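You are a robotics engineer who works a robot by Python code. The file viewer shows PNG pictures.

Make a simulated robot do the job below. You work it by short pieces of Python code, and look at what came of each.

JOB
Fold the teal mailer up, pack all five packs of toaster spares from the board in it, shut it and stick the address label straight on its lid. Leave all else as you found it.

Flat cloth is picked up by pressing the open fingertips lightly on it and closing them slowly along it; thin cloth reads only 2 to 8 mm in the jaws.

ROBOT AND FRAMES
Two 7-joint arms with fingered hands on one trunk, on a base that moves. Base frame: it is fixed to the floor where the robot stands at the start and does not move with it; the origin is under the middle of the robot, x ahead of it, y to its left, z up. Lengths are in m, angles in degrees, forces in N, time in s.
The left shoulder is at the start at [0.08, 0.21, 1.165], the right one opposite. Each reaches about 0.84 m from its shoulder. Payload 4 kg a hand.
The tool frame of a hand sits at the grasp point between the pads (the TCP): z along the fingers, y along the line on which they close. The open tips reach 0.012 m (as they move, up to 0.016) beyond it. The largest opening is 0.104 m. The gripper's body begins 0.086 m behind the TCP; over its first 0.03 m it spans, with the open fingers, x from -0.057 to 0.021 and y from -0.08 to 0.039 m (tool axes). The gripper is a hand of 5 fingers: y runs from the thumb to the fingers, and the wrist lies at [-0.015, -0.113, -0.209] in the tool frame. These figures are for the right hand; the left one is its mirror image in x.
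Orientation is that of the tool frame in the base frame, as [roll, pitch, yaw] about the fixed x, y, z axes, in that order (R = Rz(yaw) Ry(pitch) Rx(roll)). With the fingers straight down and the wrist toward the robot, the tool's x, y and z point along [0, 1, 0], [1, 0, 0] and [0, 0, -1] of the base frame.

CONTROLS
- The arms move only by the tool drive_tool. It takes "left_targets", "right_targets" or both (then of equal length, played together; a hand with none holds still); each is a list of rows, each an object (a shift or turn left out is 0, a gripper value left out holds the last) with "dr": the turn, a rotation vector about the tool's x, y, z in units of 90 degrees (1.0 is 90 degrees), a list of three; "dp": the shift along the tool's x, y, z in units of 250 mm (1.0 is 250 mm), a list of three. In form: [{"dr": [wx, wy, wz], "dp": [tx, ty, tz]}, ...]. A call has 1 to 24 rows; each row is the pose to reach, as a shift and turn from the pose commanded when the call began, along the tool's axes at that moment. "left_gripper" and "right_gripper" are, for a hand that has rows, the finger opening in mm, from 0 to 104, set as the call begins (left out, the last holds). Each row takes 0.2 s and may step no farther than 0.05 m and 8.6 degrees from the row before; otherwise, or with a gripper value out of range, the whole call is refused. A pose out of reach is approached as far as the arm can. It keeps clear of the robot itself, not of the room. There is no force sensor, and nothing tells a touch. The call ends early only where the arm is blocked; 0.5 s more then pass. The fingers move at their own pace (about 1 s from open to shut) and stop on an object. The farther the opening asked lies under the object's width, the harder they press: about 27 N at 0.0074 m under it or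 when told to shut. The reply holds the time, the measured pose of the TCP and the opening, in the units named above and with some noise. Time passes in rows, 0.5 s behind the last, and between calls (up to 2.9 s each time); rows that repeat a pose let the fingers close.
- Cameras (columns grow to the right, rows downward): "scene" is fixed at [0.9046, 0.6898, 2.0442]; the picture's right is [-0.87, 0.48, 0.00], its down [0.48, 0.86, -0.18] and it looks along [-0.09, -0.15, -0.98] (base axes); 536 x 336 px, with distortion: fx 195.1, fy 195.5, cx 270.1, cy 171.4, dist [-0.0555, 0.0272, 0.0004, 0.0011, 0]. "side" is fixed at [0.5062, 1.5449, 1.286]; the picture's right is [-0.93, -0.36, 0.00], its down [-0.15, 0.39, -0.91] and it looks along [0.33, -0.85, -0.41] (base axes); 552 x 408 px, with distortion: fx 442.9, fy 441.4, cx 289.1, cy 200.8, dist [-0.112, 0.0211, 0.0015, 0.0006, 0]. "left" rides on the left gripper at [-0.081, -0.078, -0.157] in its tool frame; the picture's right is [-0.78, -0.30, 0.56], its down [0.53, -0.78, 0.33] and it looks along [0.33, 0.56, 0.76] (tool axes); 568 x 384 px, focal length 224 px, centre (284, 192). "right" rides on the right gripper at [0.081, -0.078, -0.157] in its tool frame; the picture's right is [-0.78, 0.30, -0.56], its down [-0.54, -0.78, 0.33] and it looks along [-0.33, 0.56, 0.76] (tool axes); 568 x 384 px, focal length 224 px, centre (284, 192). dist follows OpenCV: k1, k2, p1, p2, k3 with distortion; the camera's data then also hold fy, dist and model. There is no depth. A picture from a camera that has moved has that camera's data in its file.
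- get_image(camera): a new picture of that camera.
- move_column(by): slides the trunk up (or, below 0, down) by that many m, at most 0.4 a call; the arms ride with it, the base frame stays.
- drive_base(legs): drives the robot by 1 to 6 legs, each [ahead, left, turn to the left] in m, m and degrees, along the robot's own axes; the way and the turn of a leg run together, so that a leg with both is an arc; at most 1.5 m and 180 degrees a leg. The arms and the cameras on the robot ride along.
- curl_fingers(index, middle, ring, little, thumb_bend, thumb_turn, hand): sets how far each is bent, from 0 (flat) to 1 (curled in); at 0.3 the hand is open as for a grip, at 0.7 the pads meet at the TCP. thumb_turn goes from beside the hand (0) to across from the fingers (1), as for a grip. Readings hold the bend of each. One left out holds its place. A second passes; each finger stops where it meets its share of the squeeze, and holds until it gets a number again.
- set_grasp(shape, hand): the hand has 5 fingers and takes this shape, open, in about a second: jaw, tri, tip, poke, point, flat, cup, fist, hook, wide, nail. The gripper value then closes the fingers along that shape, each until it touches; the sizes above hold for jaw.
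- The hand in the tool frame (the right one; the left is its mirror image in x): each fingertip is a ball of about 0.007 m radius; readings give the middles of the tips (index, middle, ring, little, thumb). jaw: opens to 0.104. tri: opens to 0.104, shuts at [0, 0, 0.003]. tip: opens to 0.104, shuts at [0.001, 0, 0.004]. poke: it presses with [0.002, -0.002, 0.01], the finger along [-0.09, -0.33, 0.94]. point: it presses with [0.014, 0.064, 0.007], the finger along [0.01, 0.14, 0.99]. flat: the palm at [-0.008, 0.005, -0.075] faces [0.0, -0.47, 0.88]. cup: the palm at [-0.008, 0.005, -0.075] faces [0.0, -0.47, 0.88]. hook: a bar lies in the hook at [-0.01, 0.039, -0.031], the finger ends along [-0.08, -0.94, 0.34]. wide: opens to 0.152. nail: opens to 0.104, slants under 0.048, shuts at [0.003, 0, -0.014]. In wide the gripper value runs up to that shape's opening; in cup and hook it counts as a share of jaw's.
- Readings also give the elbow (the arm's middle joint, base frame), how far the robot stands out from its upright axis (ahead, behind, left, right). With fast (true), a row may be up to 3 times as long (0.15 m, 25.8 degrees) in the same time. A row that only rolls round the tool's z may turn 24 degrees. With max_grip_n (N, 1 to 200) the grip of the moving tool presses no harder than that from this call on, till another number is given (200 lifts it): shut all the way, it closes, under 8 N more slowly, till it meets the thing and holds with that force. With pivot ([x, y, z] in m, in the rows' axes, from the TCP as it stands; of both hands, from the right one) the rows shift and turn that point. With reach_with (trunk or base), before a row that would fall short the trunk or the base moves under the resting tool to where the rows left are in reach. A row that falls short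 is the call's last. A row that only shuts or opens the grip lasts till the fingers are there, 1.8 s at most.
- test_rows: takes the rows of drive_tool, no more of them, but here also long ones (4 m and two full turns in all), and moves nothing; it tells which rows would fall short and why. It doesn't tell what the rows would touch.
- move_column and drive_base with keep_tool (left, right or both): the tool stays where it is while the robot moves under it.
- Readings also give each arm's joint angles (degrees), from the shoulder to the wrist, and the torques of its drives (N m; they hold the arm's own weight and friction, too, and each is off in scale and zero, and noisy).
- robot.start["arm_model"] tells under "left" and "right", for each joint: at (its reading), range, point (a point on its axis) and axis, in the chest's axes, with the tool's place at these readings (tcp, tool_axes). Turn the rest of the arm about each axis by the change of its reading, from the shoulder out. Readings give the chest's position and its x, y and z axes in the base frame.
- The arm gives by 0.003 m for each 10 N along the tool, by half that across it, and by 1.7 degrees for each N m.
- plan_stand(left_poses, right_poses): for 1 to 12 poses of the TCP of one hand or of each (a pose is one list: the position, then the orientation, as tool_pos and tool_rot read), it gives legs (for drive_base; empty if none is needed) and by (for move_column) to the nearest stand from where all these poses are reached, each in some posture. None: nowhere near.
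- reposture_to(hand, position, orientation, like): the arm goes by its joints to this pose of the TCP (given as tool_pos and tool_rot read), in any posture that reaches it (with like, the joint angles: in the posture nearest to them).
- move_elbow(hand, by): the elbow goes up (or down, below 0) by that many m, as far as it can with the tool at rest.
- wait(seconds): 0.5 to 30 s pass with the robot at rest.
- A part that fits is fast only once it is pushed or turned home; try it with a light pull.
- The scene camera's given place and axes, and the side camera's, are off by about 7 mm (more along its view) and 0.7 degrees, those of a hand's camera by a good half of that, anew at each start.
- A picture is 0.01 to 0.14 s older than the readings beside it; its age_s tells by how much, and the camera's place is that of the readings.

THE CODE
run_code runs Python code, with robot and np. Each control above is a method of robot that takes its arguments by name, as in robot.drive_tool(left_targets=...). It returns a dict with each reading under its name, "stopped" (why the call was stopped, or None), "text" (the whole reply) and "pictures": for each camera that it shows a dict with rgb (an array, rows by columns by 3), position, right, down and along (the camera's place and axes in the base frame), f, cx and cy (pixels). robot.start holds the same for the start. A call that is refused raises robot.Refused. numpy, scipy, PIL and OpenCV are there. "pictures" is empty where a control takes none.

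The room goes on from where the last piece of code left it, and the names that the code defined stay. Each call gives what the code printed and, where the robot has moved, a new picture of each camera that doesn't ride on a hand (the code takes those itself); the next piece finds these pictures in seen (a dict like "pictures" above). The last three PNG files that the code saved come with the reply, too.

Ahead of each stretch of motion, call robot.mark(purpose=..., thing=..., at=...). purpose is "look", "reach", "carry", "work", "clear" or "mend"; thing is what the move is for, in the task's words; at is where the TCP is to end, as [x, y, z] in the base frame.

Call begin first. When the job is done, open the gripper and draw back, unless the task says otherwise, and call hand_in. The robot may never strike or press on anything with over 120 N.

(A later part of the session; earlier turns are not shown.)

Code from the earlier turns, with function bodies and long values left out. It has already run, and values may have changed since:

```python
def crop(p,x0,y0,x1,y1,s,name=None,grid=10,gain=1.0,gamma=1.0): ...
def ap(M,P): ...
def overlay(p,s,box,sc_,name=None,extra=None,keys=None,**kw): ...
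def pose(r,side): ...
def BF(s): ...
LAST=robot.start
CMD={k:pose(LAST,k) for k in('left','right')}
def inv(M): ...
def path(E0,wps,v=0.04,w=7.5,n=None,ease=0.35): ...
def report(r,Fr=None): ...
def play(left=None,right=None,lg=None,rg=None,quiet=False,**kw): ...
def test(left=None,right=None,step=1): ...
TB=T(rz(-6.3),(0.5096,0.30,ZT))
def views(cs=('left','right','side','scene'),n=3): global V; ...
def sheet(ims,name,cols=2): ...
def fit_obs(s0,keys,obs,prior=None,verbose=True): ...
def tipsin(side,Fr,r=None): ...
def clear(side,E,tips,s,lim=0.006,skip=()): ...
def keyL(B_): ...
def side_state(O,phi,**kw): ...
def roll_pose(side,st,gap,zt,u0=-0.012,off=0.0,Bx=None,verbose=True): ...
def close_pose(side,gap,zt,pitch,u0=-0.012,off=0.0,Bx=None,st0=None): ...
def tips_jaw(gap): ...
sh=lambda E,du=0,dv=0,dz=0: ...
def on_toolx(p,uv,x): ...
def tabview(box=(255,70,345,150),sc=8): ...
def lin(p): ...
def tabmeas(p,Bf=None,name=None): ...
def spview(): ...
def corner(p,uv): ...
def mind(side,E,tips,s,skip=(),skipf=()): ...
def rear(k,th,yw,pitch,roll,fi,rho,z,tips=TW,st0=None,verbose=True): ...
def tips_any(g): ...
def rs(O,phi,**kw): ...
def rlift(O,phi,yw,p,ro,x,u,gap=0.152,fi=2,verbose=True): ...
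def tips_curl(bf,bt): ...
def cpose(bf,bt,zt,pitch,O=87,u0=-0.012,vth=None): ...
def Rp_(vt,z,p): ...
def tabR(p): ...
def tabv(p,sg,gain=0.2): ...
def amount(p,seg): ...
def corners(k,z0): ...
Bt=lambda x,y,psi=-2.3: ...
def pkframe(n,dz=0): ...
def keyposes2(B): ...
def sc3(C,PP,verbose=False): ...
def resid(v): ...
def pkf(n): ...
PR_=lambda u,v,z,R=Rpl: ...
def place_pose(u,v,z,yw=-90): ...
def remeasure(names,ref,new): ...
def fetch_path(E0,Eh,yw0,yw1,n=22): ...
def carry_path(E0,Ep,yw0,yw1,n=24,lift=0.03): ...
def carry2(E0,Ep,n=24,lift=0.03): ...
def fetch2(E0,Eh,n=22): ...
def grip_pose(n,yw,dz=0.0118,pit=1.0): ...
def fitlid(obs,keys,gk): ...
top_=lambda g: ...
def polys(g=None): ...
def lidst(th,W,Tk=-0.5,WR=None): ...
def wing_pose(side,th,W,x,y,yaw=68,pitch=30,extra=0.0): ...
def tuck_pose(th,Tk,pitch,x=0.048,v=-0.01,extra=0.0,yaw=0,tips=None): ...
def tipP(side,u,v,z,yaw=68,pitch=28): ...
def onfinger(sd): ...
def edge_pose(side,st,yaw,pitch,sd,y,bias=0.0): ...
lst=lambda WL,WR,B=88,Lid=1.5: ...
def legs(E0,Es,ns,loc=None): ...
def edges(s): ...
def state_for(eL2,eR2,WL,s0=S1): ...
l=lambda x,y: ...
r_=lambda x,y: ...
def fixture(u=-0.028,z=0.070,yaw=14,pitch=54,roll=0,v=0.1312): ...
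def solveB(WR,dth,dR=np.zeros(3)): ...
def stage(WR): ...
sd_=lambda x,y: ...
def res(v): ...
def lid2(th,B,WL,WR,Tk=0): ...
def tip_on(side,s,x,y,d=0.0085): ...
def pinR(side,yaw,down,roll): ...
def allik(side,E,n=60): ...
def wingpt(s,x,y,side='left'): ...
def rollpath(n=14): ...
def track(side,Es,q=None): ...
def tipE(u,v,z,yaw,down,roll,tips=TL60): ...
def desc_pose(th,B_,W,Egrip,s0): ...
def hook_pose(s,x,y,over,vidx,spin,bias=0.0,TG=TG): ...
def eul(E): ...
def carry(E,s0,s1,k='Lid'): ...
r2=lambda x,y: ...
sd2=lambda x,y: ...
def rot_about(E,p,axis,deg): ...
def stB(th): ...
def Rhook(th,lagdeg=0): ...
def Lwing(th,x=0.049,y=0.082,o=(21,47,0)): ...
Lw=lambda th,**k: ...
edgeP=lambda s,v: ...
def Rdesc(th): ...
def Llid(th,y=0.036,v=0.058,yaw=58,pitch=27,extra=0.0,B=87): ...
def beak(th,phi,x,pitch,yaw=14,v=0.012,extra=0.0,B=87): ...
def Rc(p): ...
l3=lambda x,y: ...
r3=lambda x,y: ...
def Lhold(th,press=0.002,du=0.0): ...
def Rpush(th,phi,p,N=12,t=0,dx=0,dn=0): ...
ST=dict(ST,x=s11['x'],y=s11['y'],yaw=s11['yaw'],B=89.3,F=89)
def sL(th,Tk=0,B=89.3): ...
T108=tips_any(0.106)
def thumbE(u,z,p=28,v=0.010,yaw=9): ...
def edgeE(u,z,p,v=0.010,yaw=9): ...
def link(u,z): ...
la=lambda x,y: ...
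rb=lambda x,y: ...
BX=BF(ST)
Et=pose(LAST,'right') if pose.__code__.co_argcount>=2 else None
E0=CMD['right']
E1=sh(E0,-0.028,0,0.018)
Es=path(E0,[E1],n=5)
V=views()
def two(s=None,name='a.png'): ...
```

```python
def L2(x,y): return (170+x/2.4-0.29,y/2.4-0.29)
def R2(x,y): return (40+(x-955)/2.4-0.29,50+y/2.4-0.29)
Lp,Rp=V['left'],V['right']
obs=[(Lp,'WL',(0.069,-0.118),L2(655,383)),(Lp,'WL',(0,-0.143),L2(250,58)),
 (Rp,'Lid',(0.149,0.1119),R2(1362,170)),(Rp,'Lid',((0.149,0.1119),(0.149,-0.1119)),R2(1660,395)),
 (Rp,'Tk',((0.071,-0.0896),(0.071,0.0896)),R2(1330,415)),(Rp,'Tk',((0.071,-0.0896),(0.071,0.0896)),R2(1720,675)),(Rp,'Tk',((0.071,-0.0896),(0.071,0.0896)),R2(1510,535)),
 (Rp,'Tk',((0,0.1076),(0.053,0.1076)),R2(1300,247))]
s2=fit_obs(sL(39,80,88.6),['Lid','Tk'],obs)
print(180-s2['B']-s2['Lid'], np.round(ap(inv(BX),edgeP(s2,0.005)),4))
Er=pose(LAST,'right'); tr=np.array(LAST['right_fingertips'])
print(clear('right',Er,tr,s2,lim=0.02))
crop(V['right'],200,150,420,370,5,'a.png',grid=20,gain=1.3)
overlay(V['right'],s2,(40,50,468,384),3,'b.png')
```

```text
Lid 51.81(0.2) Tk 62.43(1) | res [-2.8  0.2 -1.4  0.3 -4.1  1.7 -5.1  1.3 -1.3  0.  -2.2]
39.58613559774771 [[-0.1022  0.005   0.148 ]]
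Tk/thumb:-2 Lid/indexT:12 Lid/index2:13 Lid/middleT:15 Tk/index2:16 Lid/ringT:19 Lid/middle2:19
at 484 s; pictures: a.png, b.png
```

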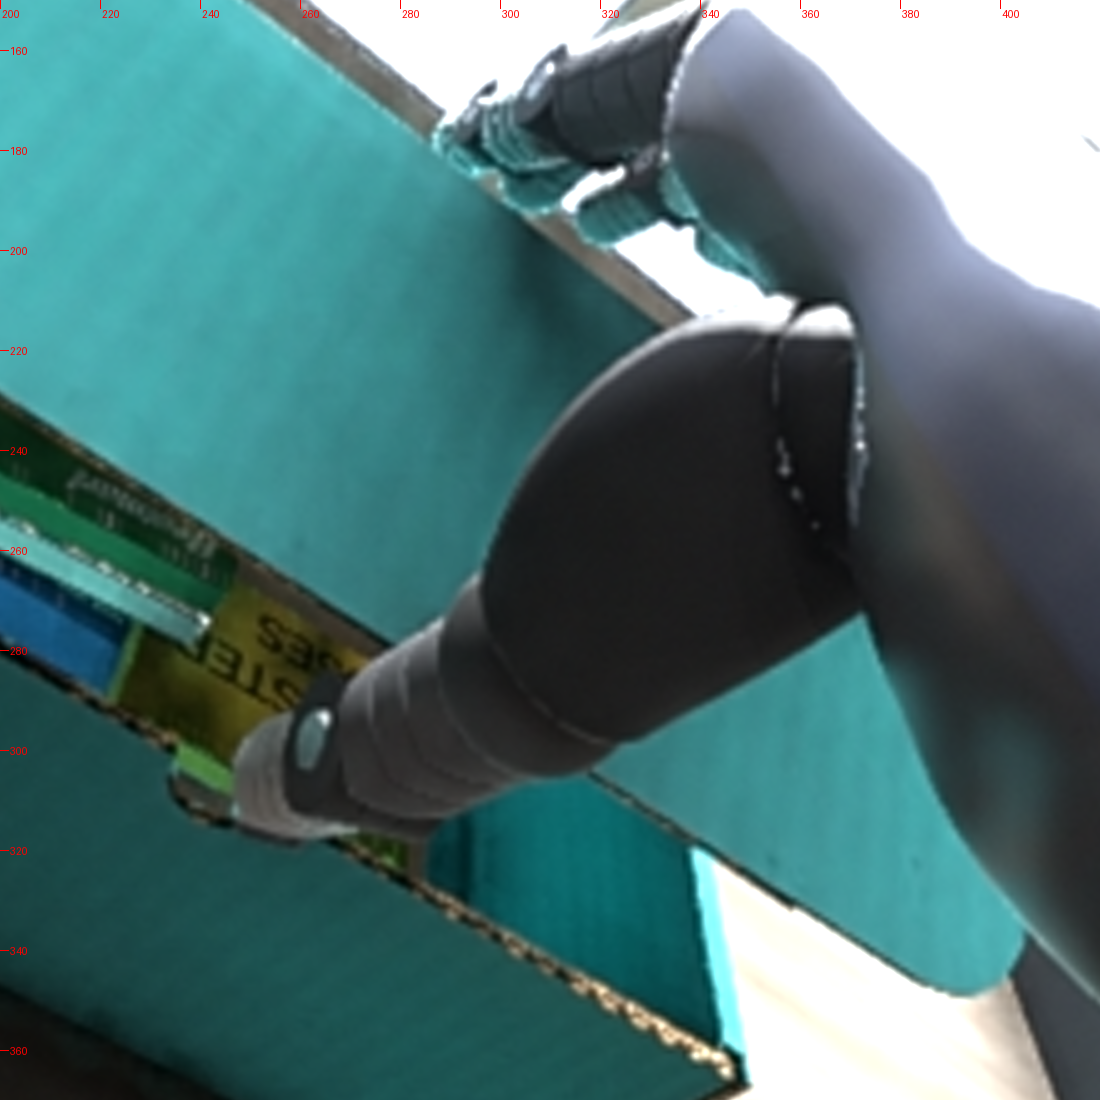

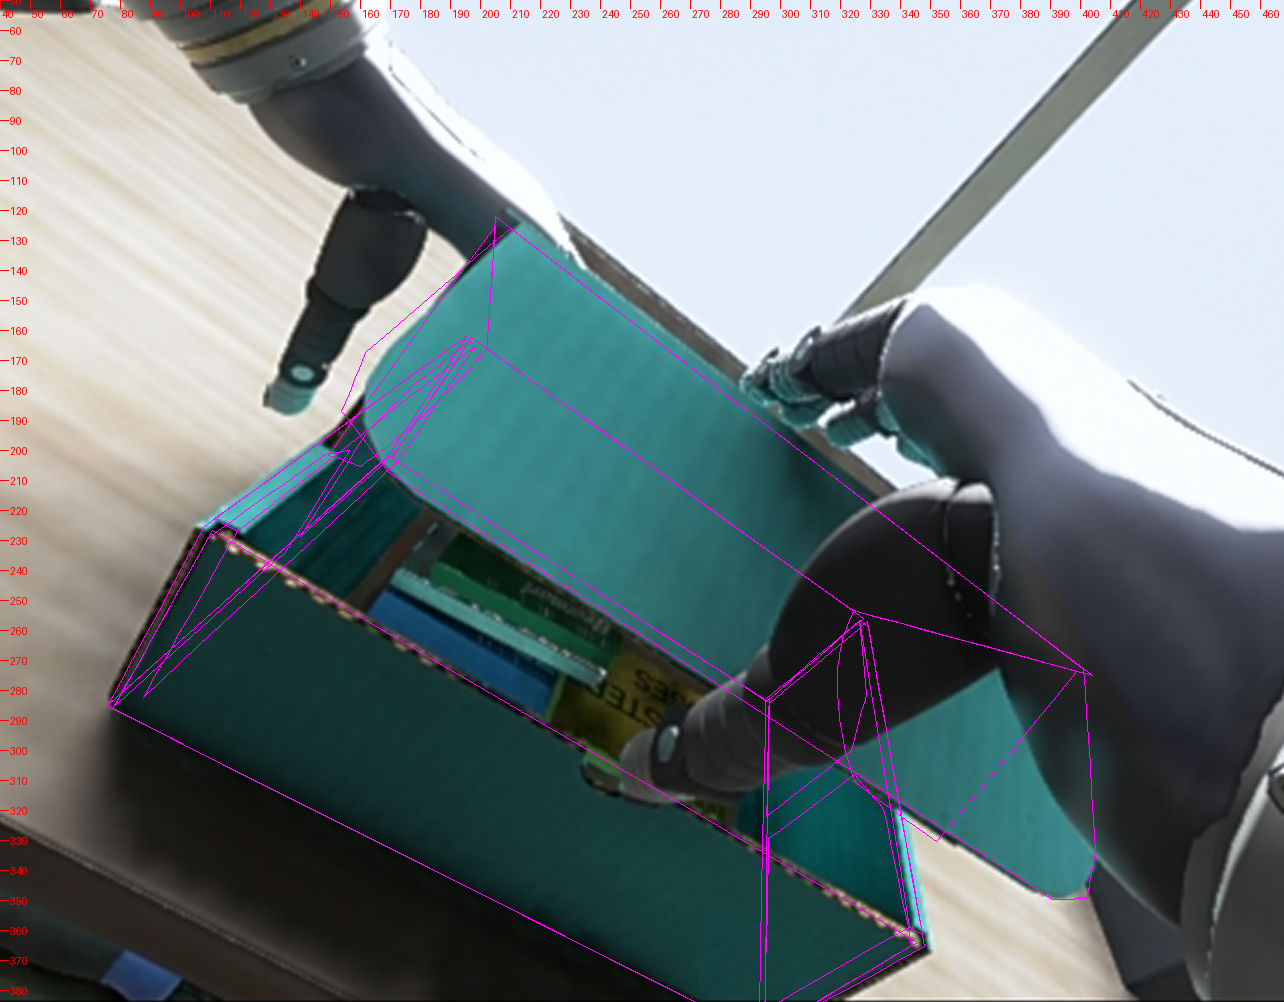

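```python
TRn=np.array(LAST['right_fingertips'])
def thE(u,z,p=28,v=0.004,yaw=7):
    E=thumbE(u,z,p,v,yaw)
    # put the present thumb tip on the point
    P=ap(BX,np.array([u,v,z]))[0]
    E=E.copy(); E[:3,3]=P-E[:3,:3]@TRn[4]
    return E
def faceP(th,Tk,x,off=0.009,B=88.6):
    hu,hz=0.0765+0.079*np.cos(np.radians(B)),0.0797
    c=np.array([hu-0.149*np.cos(np.radians(th)),hz+0.149*np.sin(np.radians(th))])
    a=np.radians(180-th+Tk); d=np.array([np.cos(a),np.sin(a)]); n=np.array([d[1],-d[0]])
    return c+x*d+off*n, c+0.071*d
print(faceP(39.6,62,0.056))
print(np.round(ap(inv(BX)@CMD['right'],TRn[4]),4))
sF=sL(39.6,59,88.6)
W=[thE(-0.114,0.122,30),thE(-0.124,0.146,28),thE(-0.116,0.168,27),thE(-0.094,0.169,27)]
Es=path(CMD['right'],W,n=8)
for E in Es: print(np.round(ap(inv(BX)@E,TRn[4]),4),clear('right',E,TRn,sF,lim=0.012))
print(test(right=Es))
print(track('right',Es))
```

```text
(array([-0.0916,  0.1617]), array([-0.102 ,  0.1476]))
[[-0.0994  0.0067  0.1123]]
[[-0.1076  0.0049  0.1164]] Tk/thumb:3 Lid/indexT:10 Lid/index2:11
[[-0.115   0.0039  0.1233]] Tk/thumb:7 Lid/indexT:10 Lid/index2:11 Tk/index2:12
[[-0.1213  0.0039  0.1348]] Tk/thumb:11
[[-0.1239  0.004   0.1481]] Tk/thumbT:12
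[[-0.1202  0.004   0.1628]] Tk/thumbT:12
[[-0.1138  0.004   0.1683]] Tk/thumbT:11
[[-0.1041  0.004   0.1689]] Tk/thumbT:8
[[-0.094  0.004  0.169]] Tk/thumbT:5
right every row is in reach
right fingertips at the last pose, as now bent (base frame): [[0.64, 0.354, 0.981], [0.642, 0.337, 0.982], [0.642, 0.32, 0.986], [0.632, 0.304, 1.0], [0.537, 0.343, 0.93]]
None
[(array([  11.9804,  -19.1173,  -42.9891,  103.3361,  130.1541,   27.6191,
       -139.4326]), np.float64(0.00011438257382813241), array([-0.5328, -0.1491,  0.2539]), array([-0.2581, -0.0277,  0.2694])), (array([  10.9702,  -20.162 ,  -42.5201,  105.5576,  131.5587,   29.264 ,
       -141.4446]), np.float64(3.295178464622701e-06), array([-0.538 , -0.1495,  0.256 ]), array([-0.2638, -0.0282,  0.2781])), (array([   9.7717,  -20.2985,  -42.6643,  108.3468,  134.0491,   32.6177,
       -144.1856]), np.float64(9.841248325105534e-06), array([-0.539 , -0.1518,  0.2563]), array([-0.2674, -0.0279,  0.2922])), (array([   9.0243,  -19.3337,  -43.4514,  110.9147,  136.7109,   36.8008,
       -146.6867]), np.float64(1.1415885830004537e-05), array([-0.5346, -0.1547,  0.2543]), array([-0.2674, -0.0275,  0.3079])), (array([   8.9253,  -16.8252,  -44.8212,  112.8394,  139.4699,   41.3674,
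       -148.5884]), np.float64(1.1880060055932839e-05), array([-0.5224, -0.1583,  0.2495]), array([-0.2621, -0.0273,  0.324 ])), (array([   9.2461,  -14.3542,  -45.7214,  112.9012,  141.3614,   43.8827,
       -149.175 ]), np.float64(3.0395619145299163e-06), array([-0.5103, -0.161 ,  0.2454]), array([-0.2547, -0.0272,  0.3304])), (array([   9.7233,  -11.8131,  -46.2562,  111.7636,  142.8098,   44.8886,
       -148.9705]), np.float64(1.8113830260678545e-06), array([-0.4977, -0.1636,  0.2418]), array([-0.245 , -0.0271,  0.331 ])), (array([  10.1309,   -9.2139,  -46.7425,  110.4586,  144.218 ,   45.7614,
       -148.5832]), np.float64(1.7412085496240504e-06), array([-0.4848, -0.1667,  0.2387]), array([-0.2349, -0.0272,  0.3311]))]
at 486 s; pictures: scene, side
```

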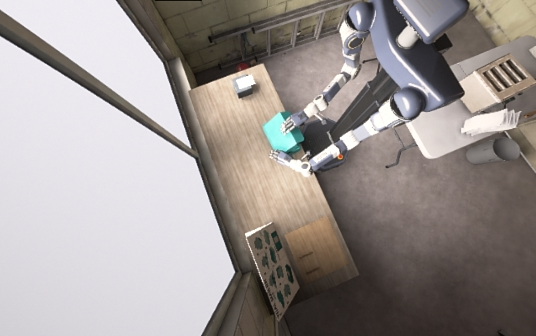

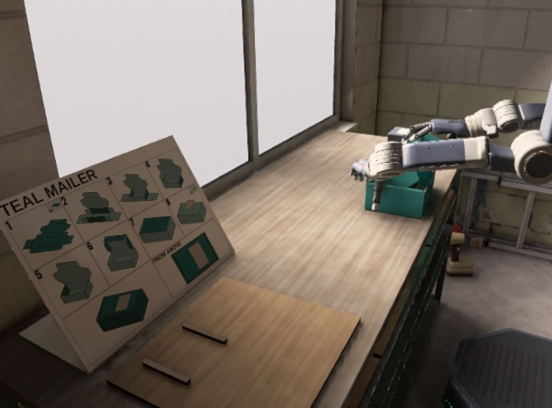

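```python
W=[thE(-0.114,0.122,30),thE(-0.124,0.146,28),thE(-0.119,0.172,27)]
Es=path(CMD['right'],W,n=6)
robot.mark(purpose='reach',thing='mailer lid tuck',at=[float(x) for x in Es[-1][:3,3]])
r=play(right=Es)
V=views()
print(np.round(tipsin('right',BX),4).tolist(), LAST['right_fingertips'])
two(None,'a.png'); two(sL(39.6,62,88.6),'b.png')
```

```text
reply: ["right joints allow a turn about the tool's z of: [70.0, -10.0]"]
left pos [0.0619 0.1136 0.0475] lag mm [-0.6 -0.1 -0.1] deg 0.2 gap 0.1037 q [-3, 18, 18, 62, 53, -65, -87] tq [-0.61, 8.33, 0.58, 5.82, 1.0, -0.01, -0.15]
right pos [-0.0676  0.0123  0.1999] lag mm [-0.4  0.6  0.8] deg 0.1 gap 0.1031 q [7, -16, -45, 114, 140, 44, -149] tq [-0.1, 2.2, -0.35, 7.63, -0.45, -1.63, 0.17]
t 487.9 stopped None
[[-0.0153, 0.0249, 0.2236], [-0.0119, 0.0083, 0.2247], [-0.0109, -0.0087, 0.2289], [-0.0209, -0.0258, 0.243], [-0.1207, 0.0062, 0.171]] [[0.0061, 0.0584, 0.0032], [-0.0108, 0.0601, 0.0029], [-0.0278, 0.061, -0.0013], [-0.0436, 0.0567, -0.0193], [0.0005, -0.0607, 0.0014]]
at 488 s; pictures: scene, side, a.png, b.png
```

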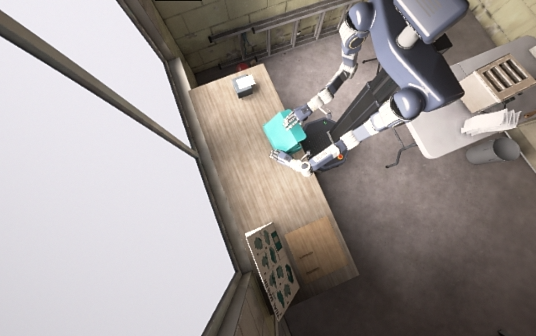

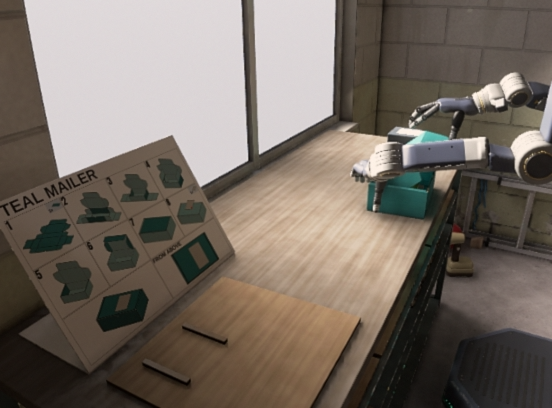

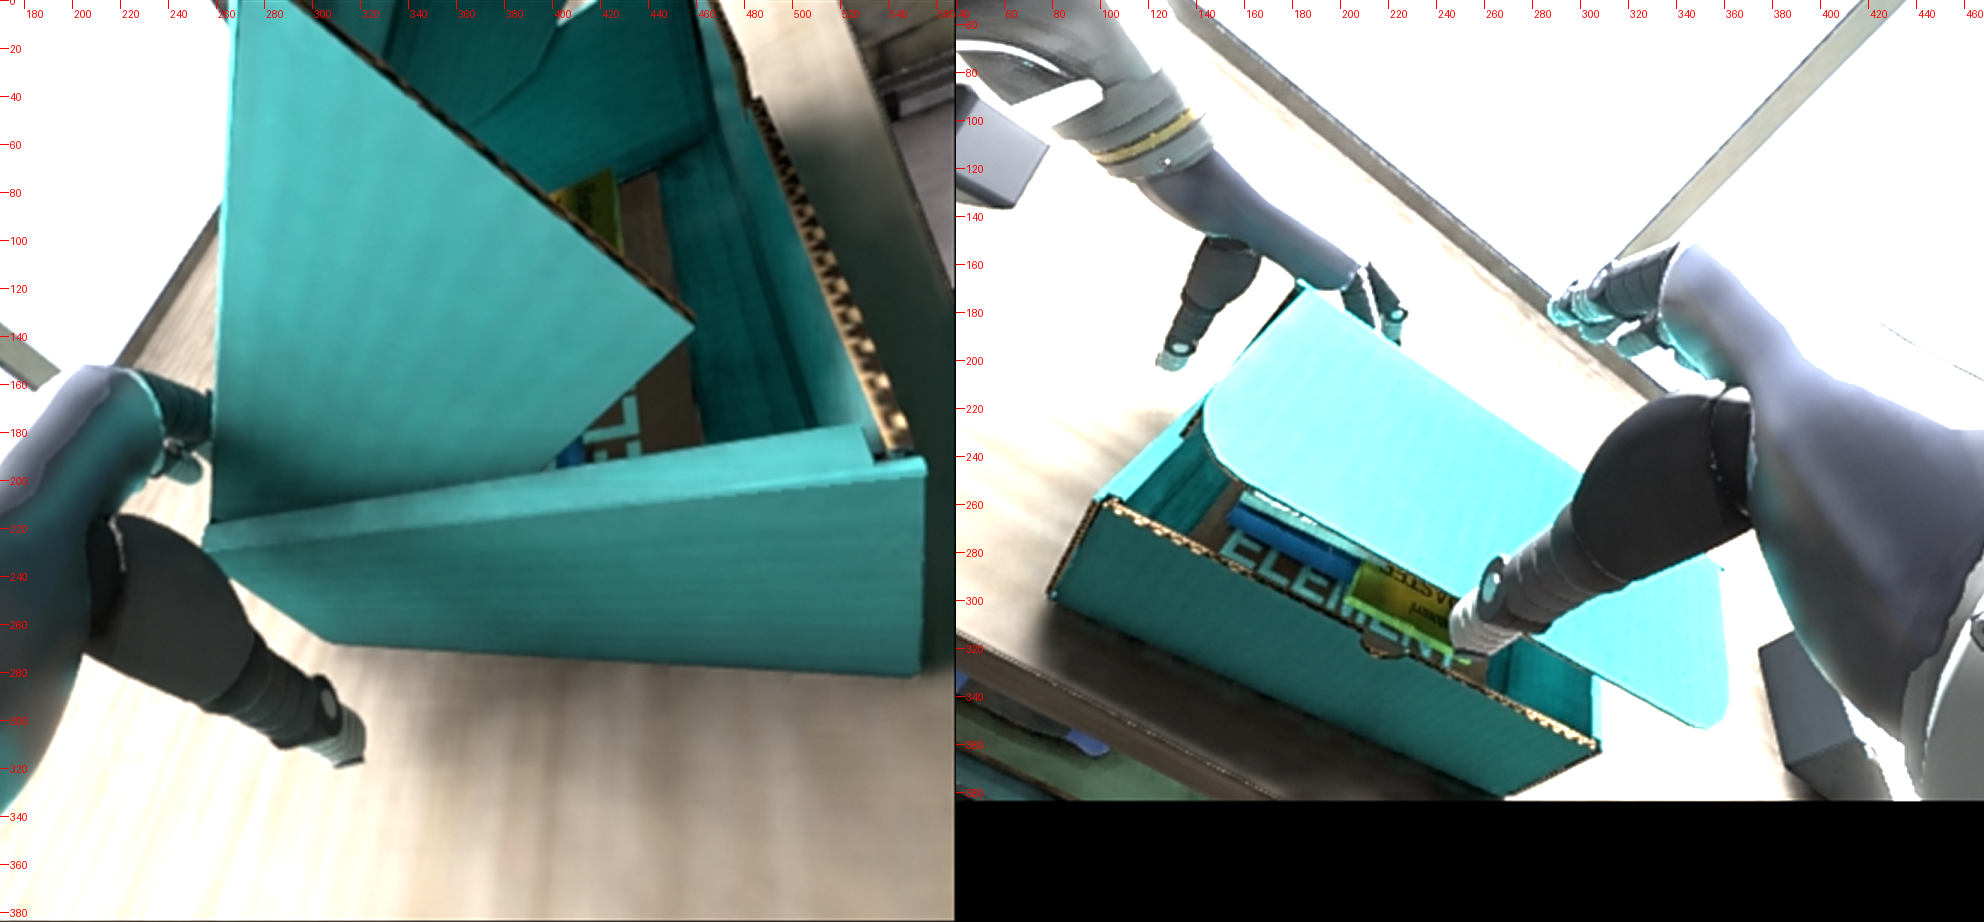

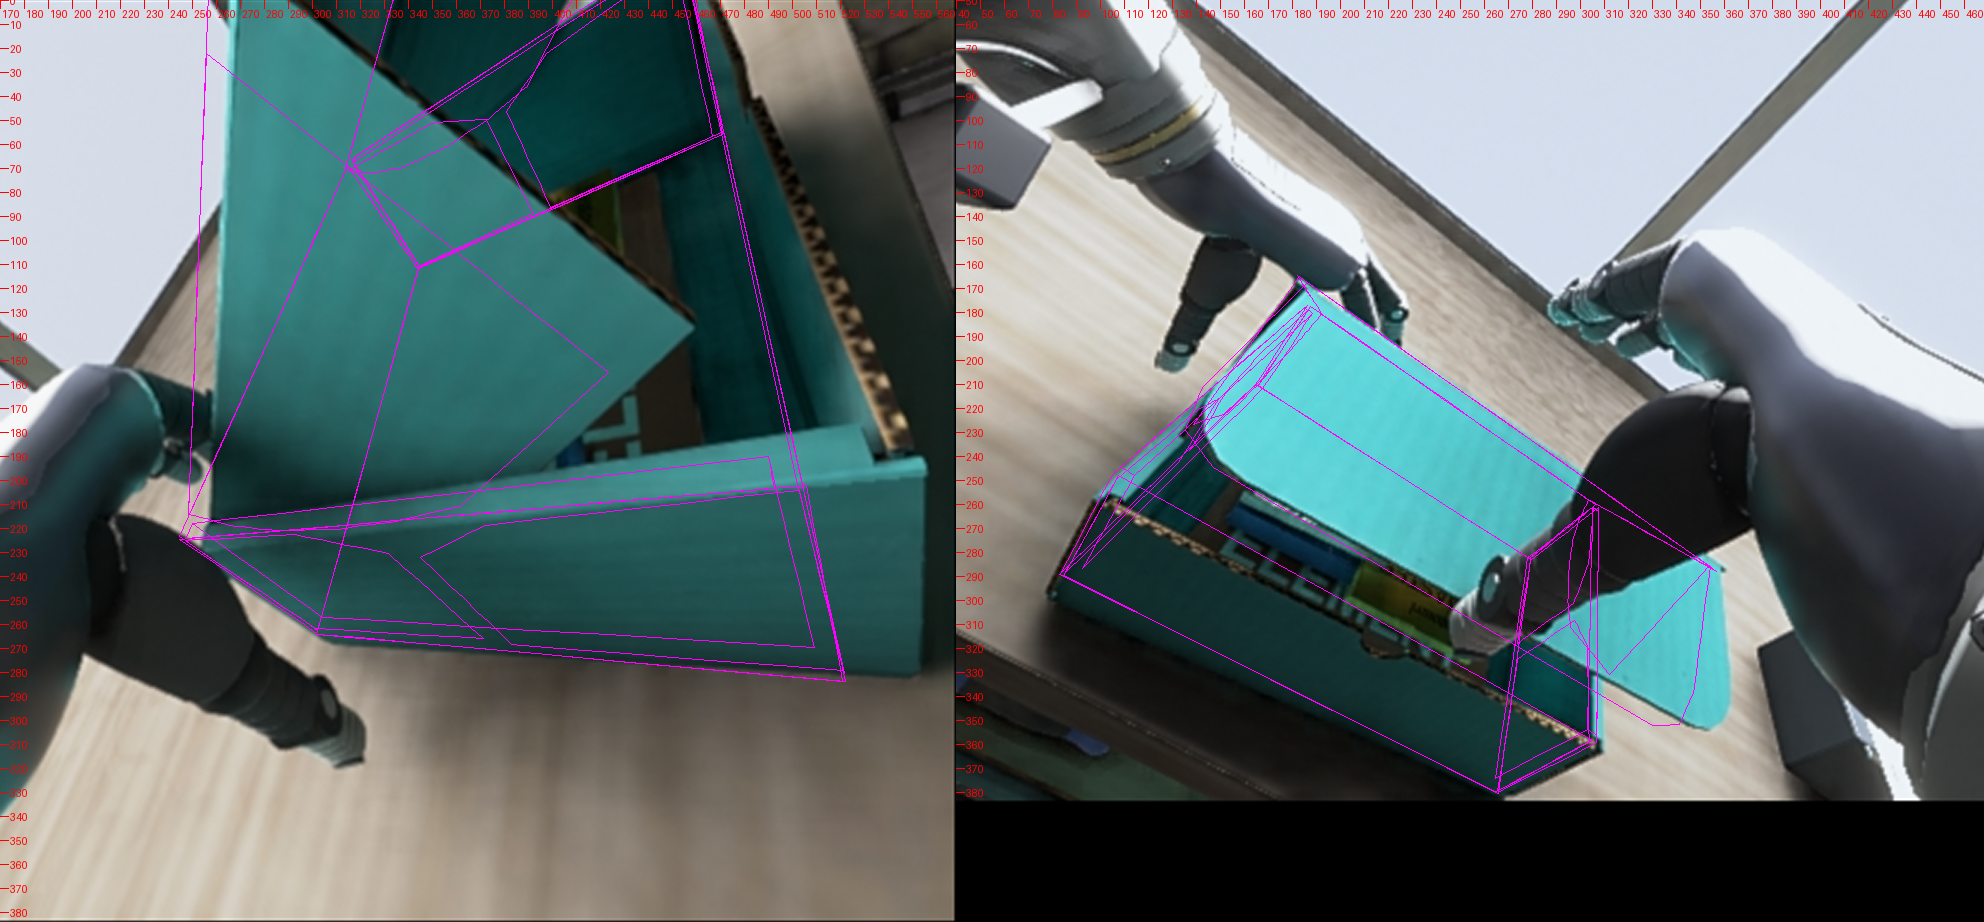

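```python
Lp,Rp=V['left'],V['right']
eF=((0.0789,-0.12),(0.0789,0.12)); eT=((0.071,-0.0896),(0.071,0.0896))
obs=[(Lp,'OL',(0,0.076),L2(918,675)),(Lp,'OL',(0,-0.076),L2(333,642)),(Lp,'OL',(0.0799,0.076),L2(924,465)),(Lp,'OL',(0.0799,-0.076),L2(204,545)),
 (Lp,'F',eF,L2(895,435)),(Lp,'F',eF,L2(765,115)),(Lp,'WL',(0.069,-0.118),L2(694,325)),
 (Rp,'OL',(0,0.076),R2(1049,595)),(Rp,'OL',(0.0799,0.076),R2(1096,495)),(Rp,'OR',(0.0799,-0.076),R2(1602,750)),(Rp,'OR',(0,-0.076),R2(1508,795)),
 (Rp,'F',eF,R2(1130,513)),(Rp,'F',eF,R2(1560,728)),
 (Rp,'Lid',(0.149,0.1119),R2(1300,282)),(Rp,'Lid',(0.149,-0.1119),R2(1724,568)),
 (Rp,'Tk',eT,R2(1260,497)),(Rp,'Tk',eT,R2(1640,700)),(Rp,'Tk',((0,-0.1076),(0.053,-0.1076)),R2(1727,680)),(Rp,'Tk',((0,0.1076),(0.053,0.1076)),R2(1240,355))]
s3=fit_obs(sL(39.6,60,88.6),['x','y','yaw','Lid','Tk','B','F'],obs,prior={'B':3})
print('theta',180-s3['B']-s3['Lid'])
two(s3,'b.png')
Bn=BF(s3)
print(np.round(ap(inv(TB)@Bn,np.array([[-0.0765,0.123,0],[-0.0765,-0.123,0],[0,0,0]])),4))
print(np.round(tipsin('left',Bn),4).tolist()); print(np.round(tipsin('right',Bn),4).tolist())
crop(V['right'],40,120,400,384,4,'a.png',grid=20,gain=1.0)
```

```text
x 0.6221(0.0004) y 0.3313(0.0003) yaw -1.324(0.2) Lid 49.42(0.4) Tk 51.94(1) B 89.4(0.3) F 91.23(0.4) | res [-0.2 -0.1  2.3  1.  -0.9 -3.  -2.5  0.7 -0.2  0.9 -0.4 -0.5 -2.3  2.1
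 -0.   2.2 -0.6 -0.  -2.7  1.4 -0.6 -0.1 -3.8 -0.1 -0.2  1.3 -0.5  0.3
 -0.5 -0.8]
theta 41.18399749809179
[[ 0.0215  0.1593  0.    ]
 [ 0.0429 -0.0857  0.    ]
 [ 0.1084  0.0434  0.    ]]
[[0.0936, 0.0587, 0.0643], [0.1092, 0.0665, 0.0636], [0.1235, 0.0746, 0.0665], [0.1325, 0.0895, 0.0842], [0.0459, 0.1597, 0.0255]]
[[-0.0077, 0.025, 0.2236], [-0.005, 0.0083, 0.2247], [-0.0047, -0.0087, 0.2289], [-0.0154, -0.0254, 0.243], [-0.1137, 0.0106, 0.171]]
at 488 s; pictures: b.png, a.png
```

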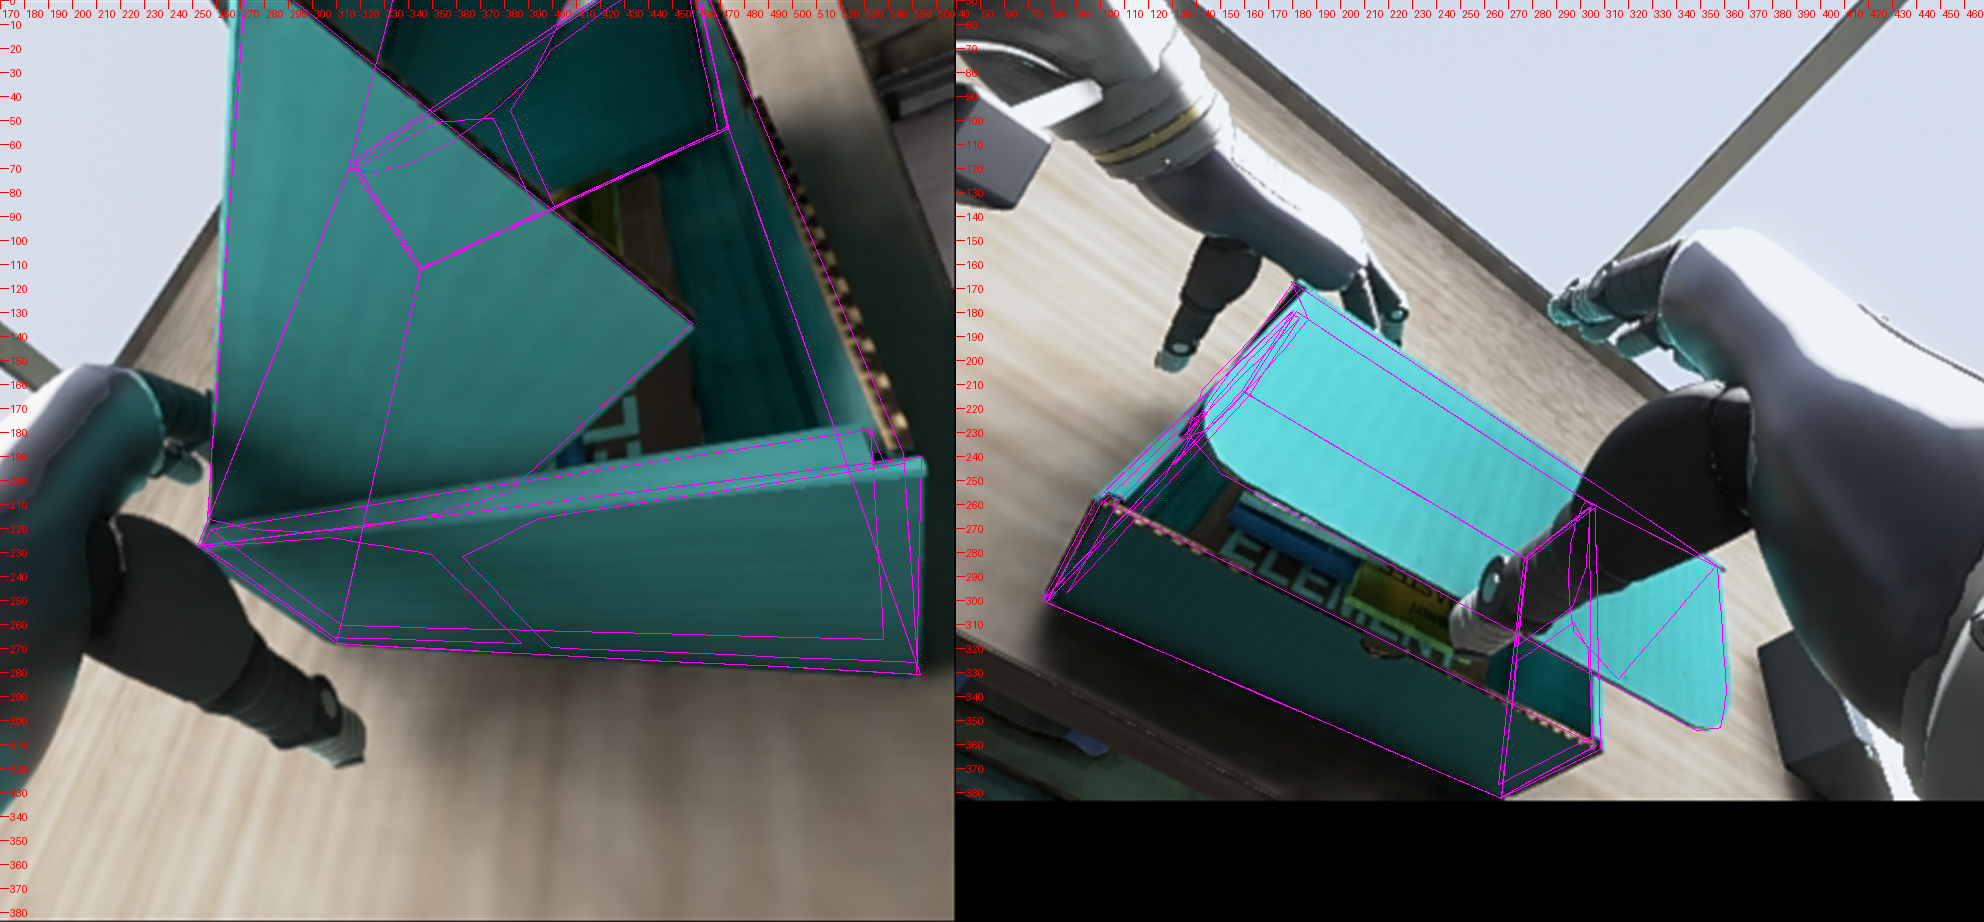

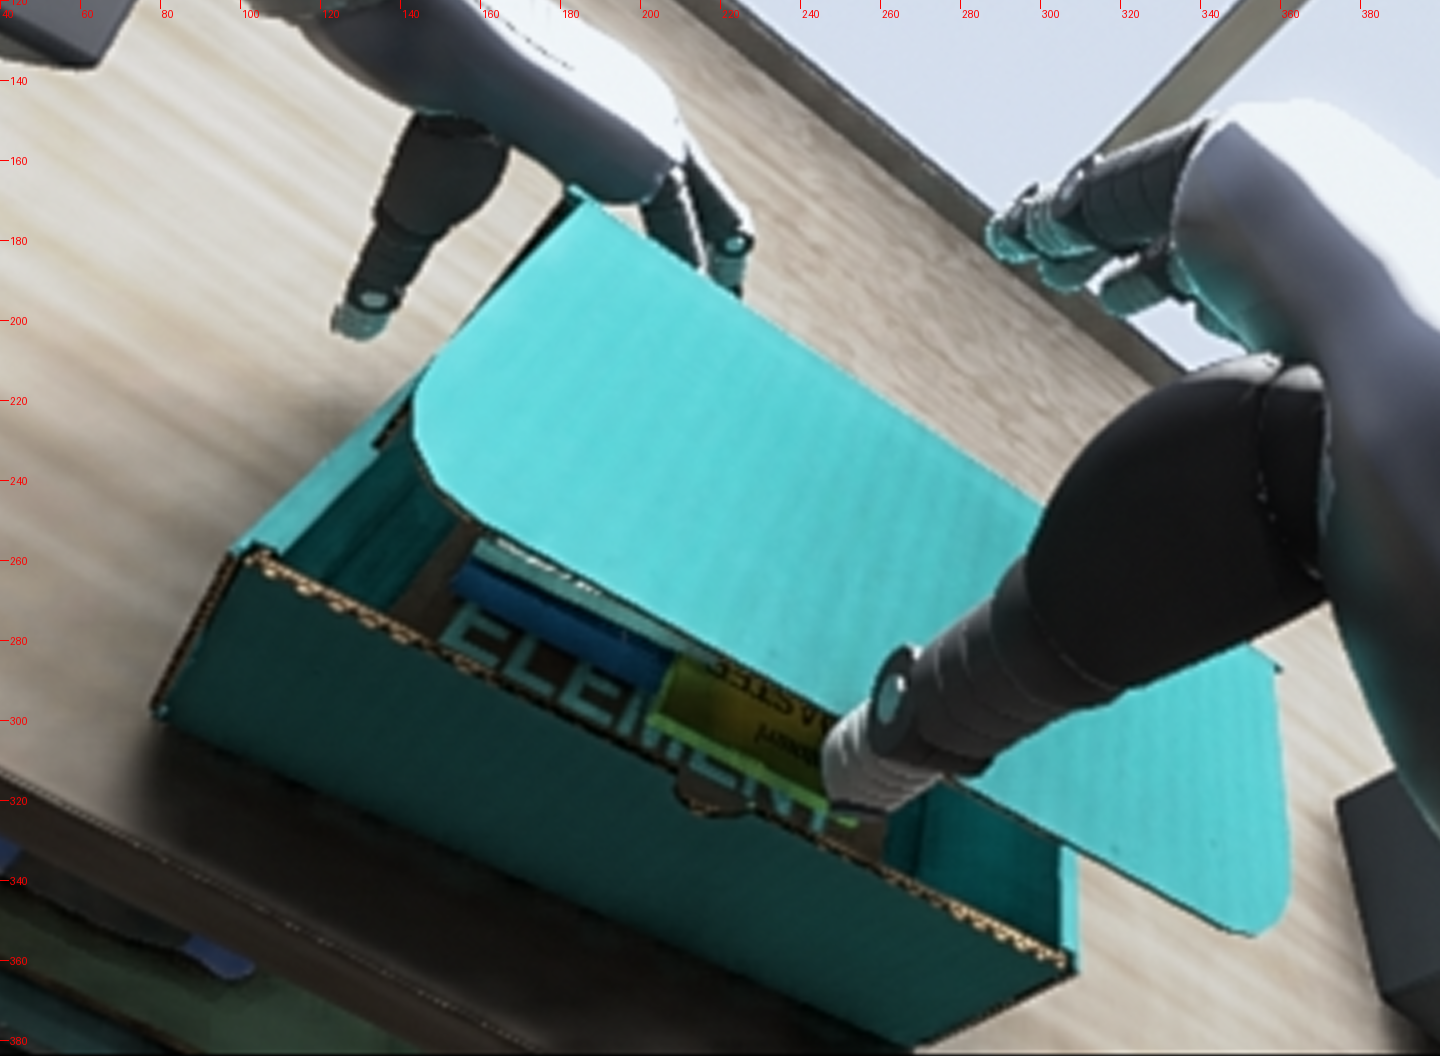

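```python
ST.update(x=0.6221,y=0.3313,yaw=-1.3,F=91,B=89.3)
BX=BF(ST); RB=BX[:3,:3].copy()
TRn=np.array(LAST['right_fingertips']); TLn=np.array(LAST['left_fingertips'])
print('L',clear('left',CMD['left'],TLn,sL(41,52),lim=0.012))
seq=[(41.2,52,0.057,0.013,0),(41.2,52,0.057,0.009,0),(38,62,0.0555,0.009,0.002),(36,73,0.054,0.009,0.004),(34.5,85,0.0525,0.009,0.006),(33,95,0.051,0.009,0.008),(31.5,102,0.050,0.009,0.009)]
W=[]
for th_,tk_,x_,off_,d_ in seq:
    p_,e_=faceP(th_,tk_,x_,off_,B=89.3)
    W.append(thE(p_[0]+d_,p_[1],27,v=0.003,yaw=5))
    print(th_,tk_,np.round(p_,4),np.round(e_,4),clear('right',thE(p_[0],p_[1],27,v=0.003,yaw=5),TRn,sL(th_,tk_),lim=0.012))
Es=path(CMD['right'],[thE(-0.102,0.183,27,0.005,5),W[0]],n=3)+W[1:]
print(test(right=Es))
print([np.round(t[0][[4,5,6]]) for t in track('right',Es)])
```

```text
L B/ring2:-8 Lid/little2:-8 Lid/ring2:-7 B/ringT:-6 Lid/littleT:1 B/middleT:4 B/middle2:4
41.2 52 [-0.0931  0.1799] [-0.1044  0.1645] Tk/thumbT:4
41.2 52 [-0.0923  0.176 ] [-0.1044  0.1645] Tk/thumbT:0
38 62 [-0.0943  0.1571] [-0.1048  0.1426] Tk/thumbT:0 Tk/thumb:12
36 73 [-0.0916  0.142 ] [-0.0998  0.1246] Tk/thumbT:0 Tk/thumb:11
34.5 85 [-0.0857  0.1293] [-0.0905  0.1093] Tk/thumbT:0 Tk/thumb:9
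33 95 [-0.0794  0.12  ] [-0.0808  0.0982] Tk/thumbT:0 Tk/thumb:7
31.5 102 [-0.0748  0.1134] [-0.0733  0.0906] Tk/thumbT:0 Tk/thumb:5
right every row is in reach
right fingertips at the last pose, as now bent (base frame): [[0.662, 0.348, 0.927], [0.665, 0.331, 0.928], [0.665, 0.314, 0.932], [0.654, 0.298, 0.946], [0.556, 0.335, 0.875]]
None
[array([ 143.,   47., -150.]), array([ 145.,   48., -151.]), array([ 146.,   47., -151.]), array([ 146.,   46., -151.]), array([ 144.,   42., -150.]), array([ 144.,   39., -148.]), array([ 143.,   37., -147.]), array([ 143.,   36., -145.]), array([ 143.,   35., -144.])]
at 488 s; pictures: scene, side
```

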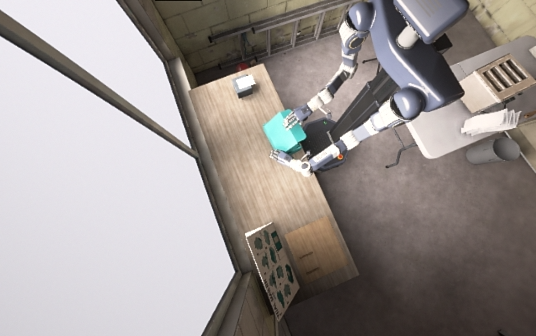

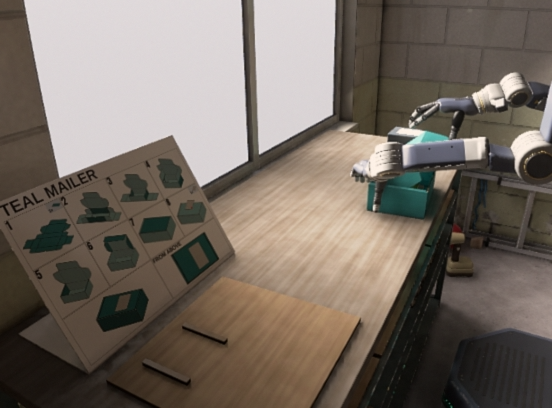

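```python
robot.mark(purpose='work',thing='mailer lid tuck',at=[float(x) for x in Es[-1][:3,3]])
r=play(right=Es)
V=views()
print(np.round(tipsin('right',BX),4).tolist(), LAST['right_fingertips'])
print(np.round(tipsin('left',BX),4).tolist(), LAST['left_fingertips'])
two(None,'a.png'); two(sL(31.5,102),'b.png')
```

```text
reply: ["right joints allow a turn about the tool's z of: [300.0, 0.0]"]
left pos [0.0746 0.1112 0.0479] lag mm [1.  0.6 0.3] deg 0.2 gap 0.104 q [-3, 18, 18, 62, 53, -65, -87] tq [-1.17, 7.41, 0.12, 5.27, 0.97, -0.54, -0.17]
right pos [-0.0135  0.0057  0.1428] lag mm [-1.1 -1.5  0.6] deg 0.4 gap 0.1026 q [9, -8, -42, 100, 143, 36, -145] tq [0.21, 4.24, -0.06, 7.64, -0.71, -1.78, 0.21]
t 490.2 stopped None
[[0.0393, 0.0166, 0.1661], [0.0423, -0.0001, 0.1671], [0.0427, -0.0171, 0.1713], [0.0323, -0.0339, 0.1854], [-0.0736, 0.0011, 0.1149]] [[0.0061, 0.0584, 0.0032], [-0.0108, 0.0601, 0.0029], [-0.0278, 0.061, -0.0013], [-0.0436, 0.0567, -0.0193], [0.0009, -0.0664, -0.002]]
[[0.0963, 0.059, 0.0647], [0.111, 0.0671, 0.0638], [0.1253, 0.0753, 0.0668], [0.1342, 0.0901, 0.0845], [0.0474, 0.1603, 0.0261]] [[-0.0053, 0.0587, 0.0034], [0.0115, 0.0581, 0.0041], [0.0279, 0.0586, 0.0012], [0.0428, 0.0563, -0.0185], [-0.001, -0.0602, 0.0014]]
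at 490 s; pictures: scene, side, a.png, b.png
```

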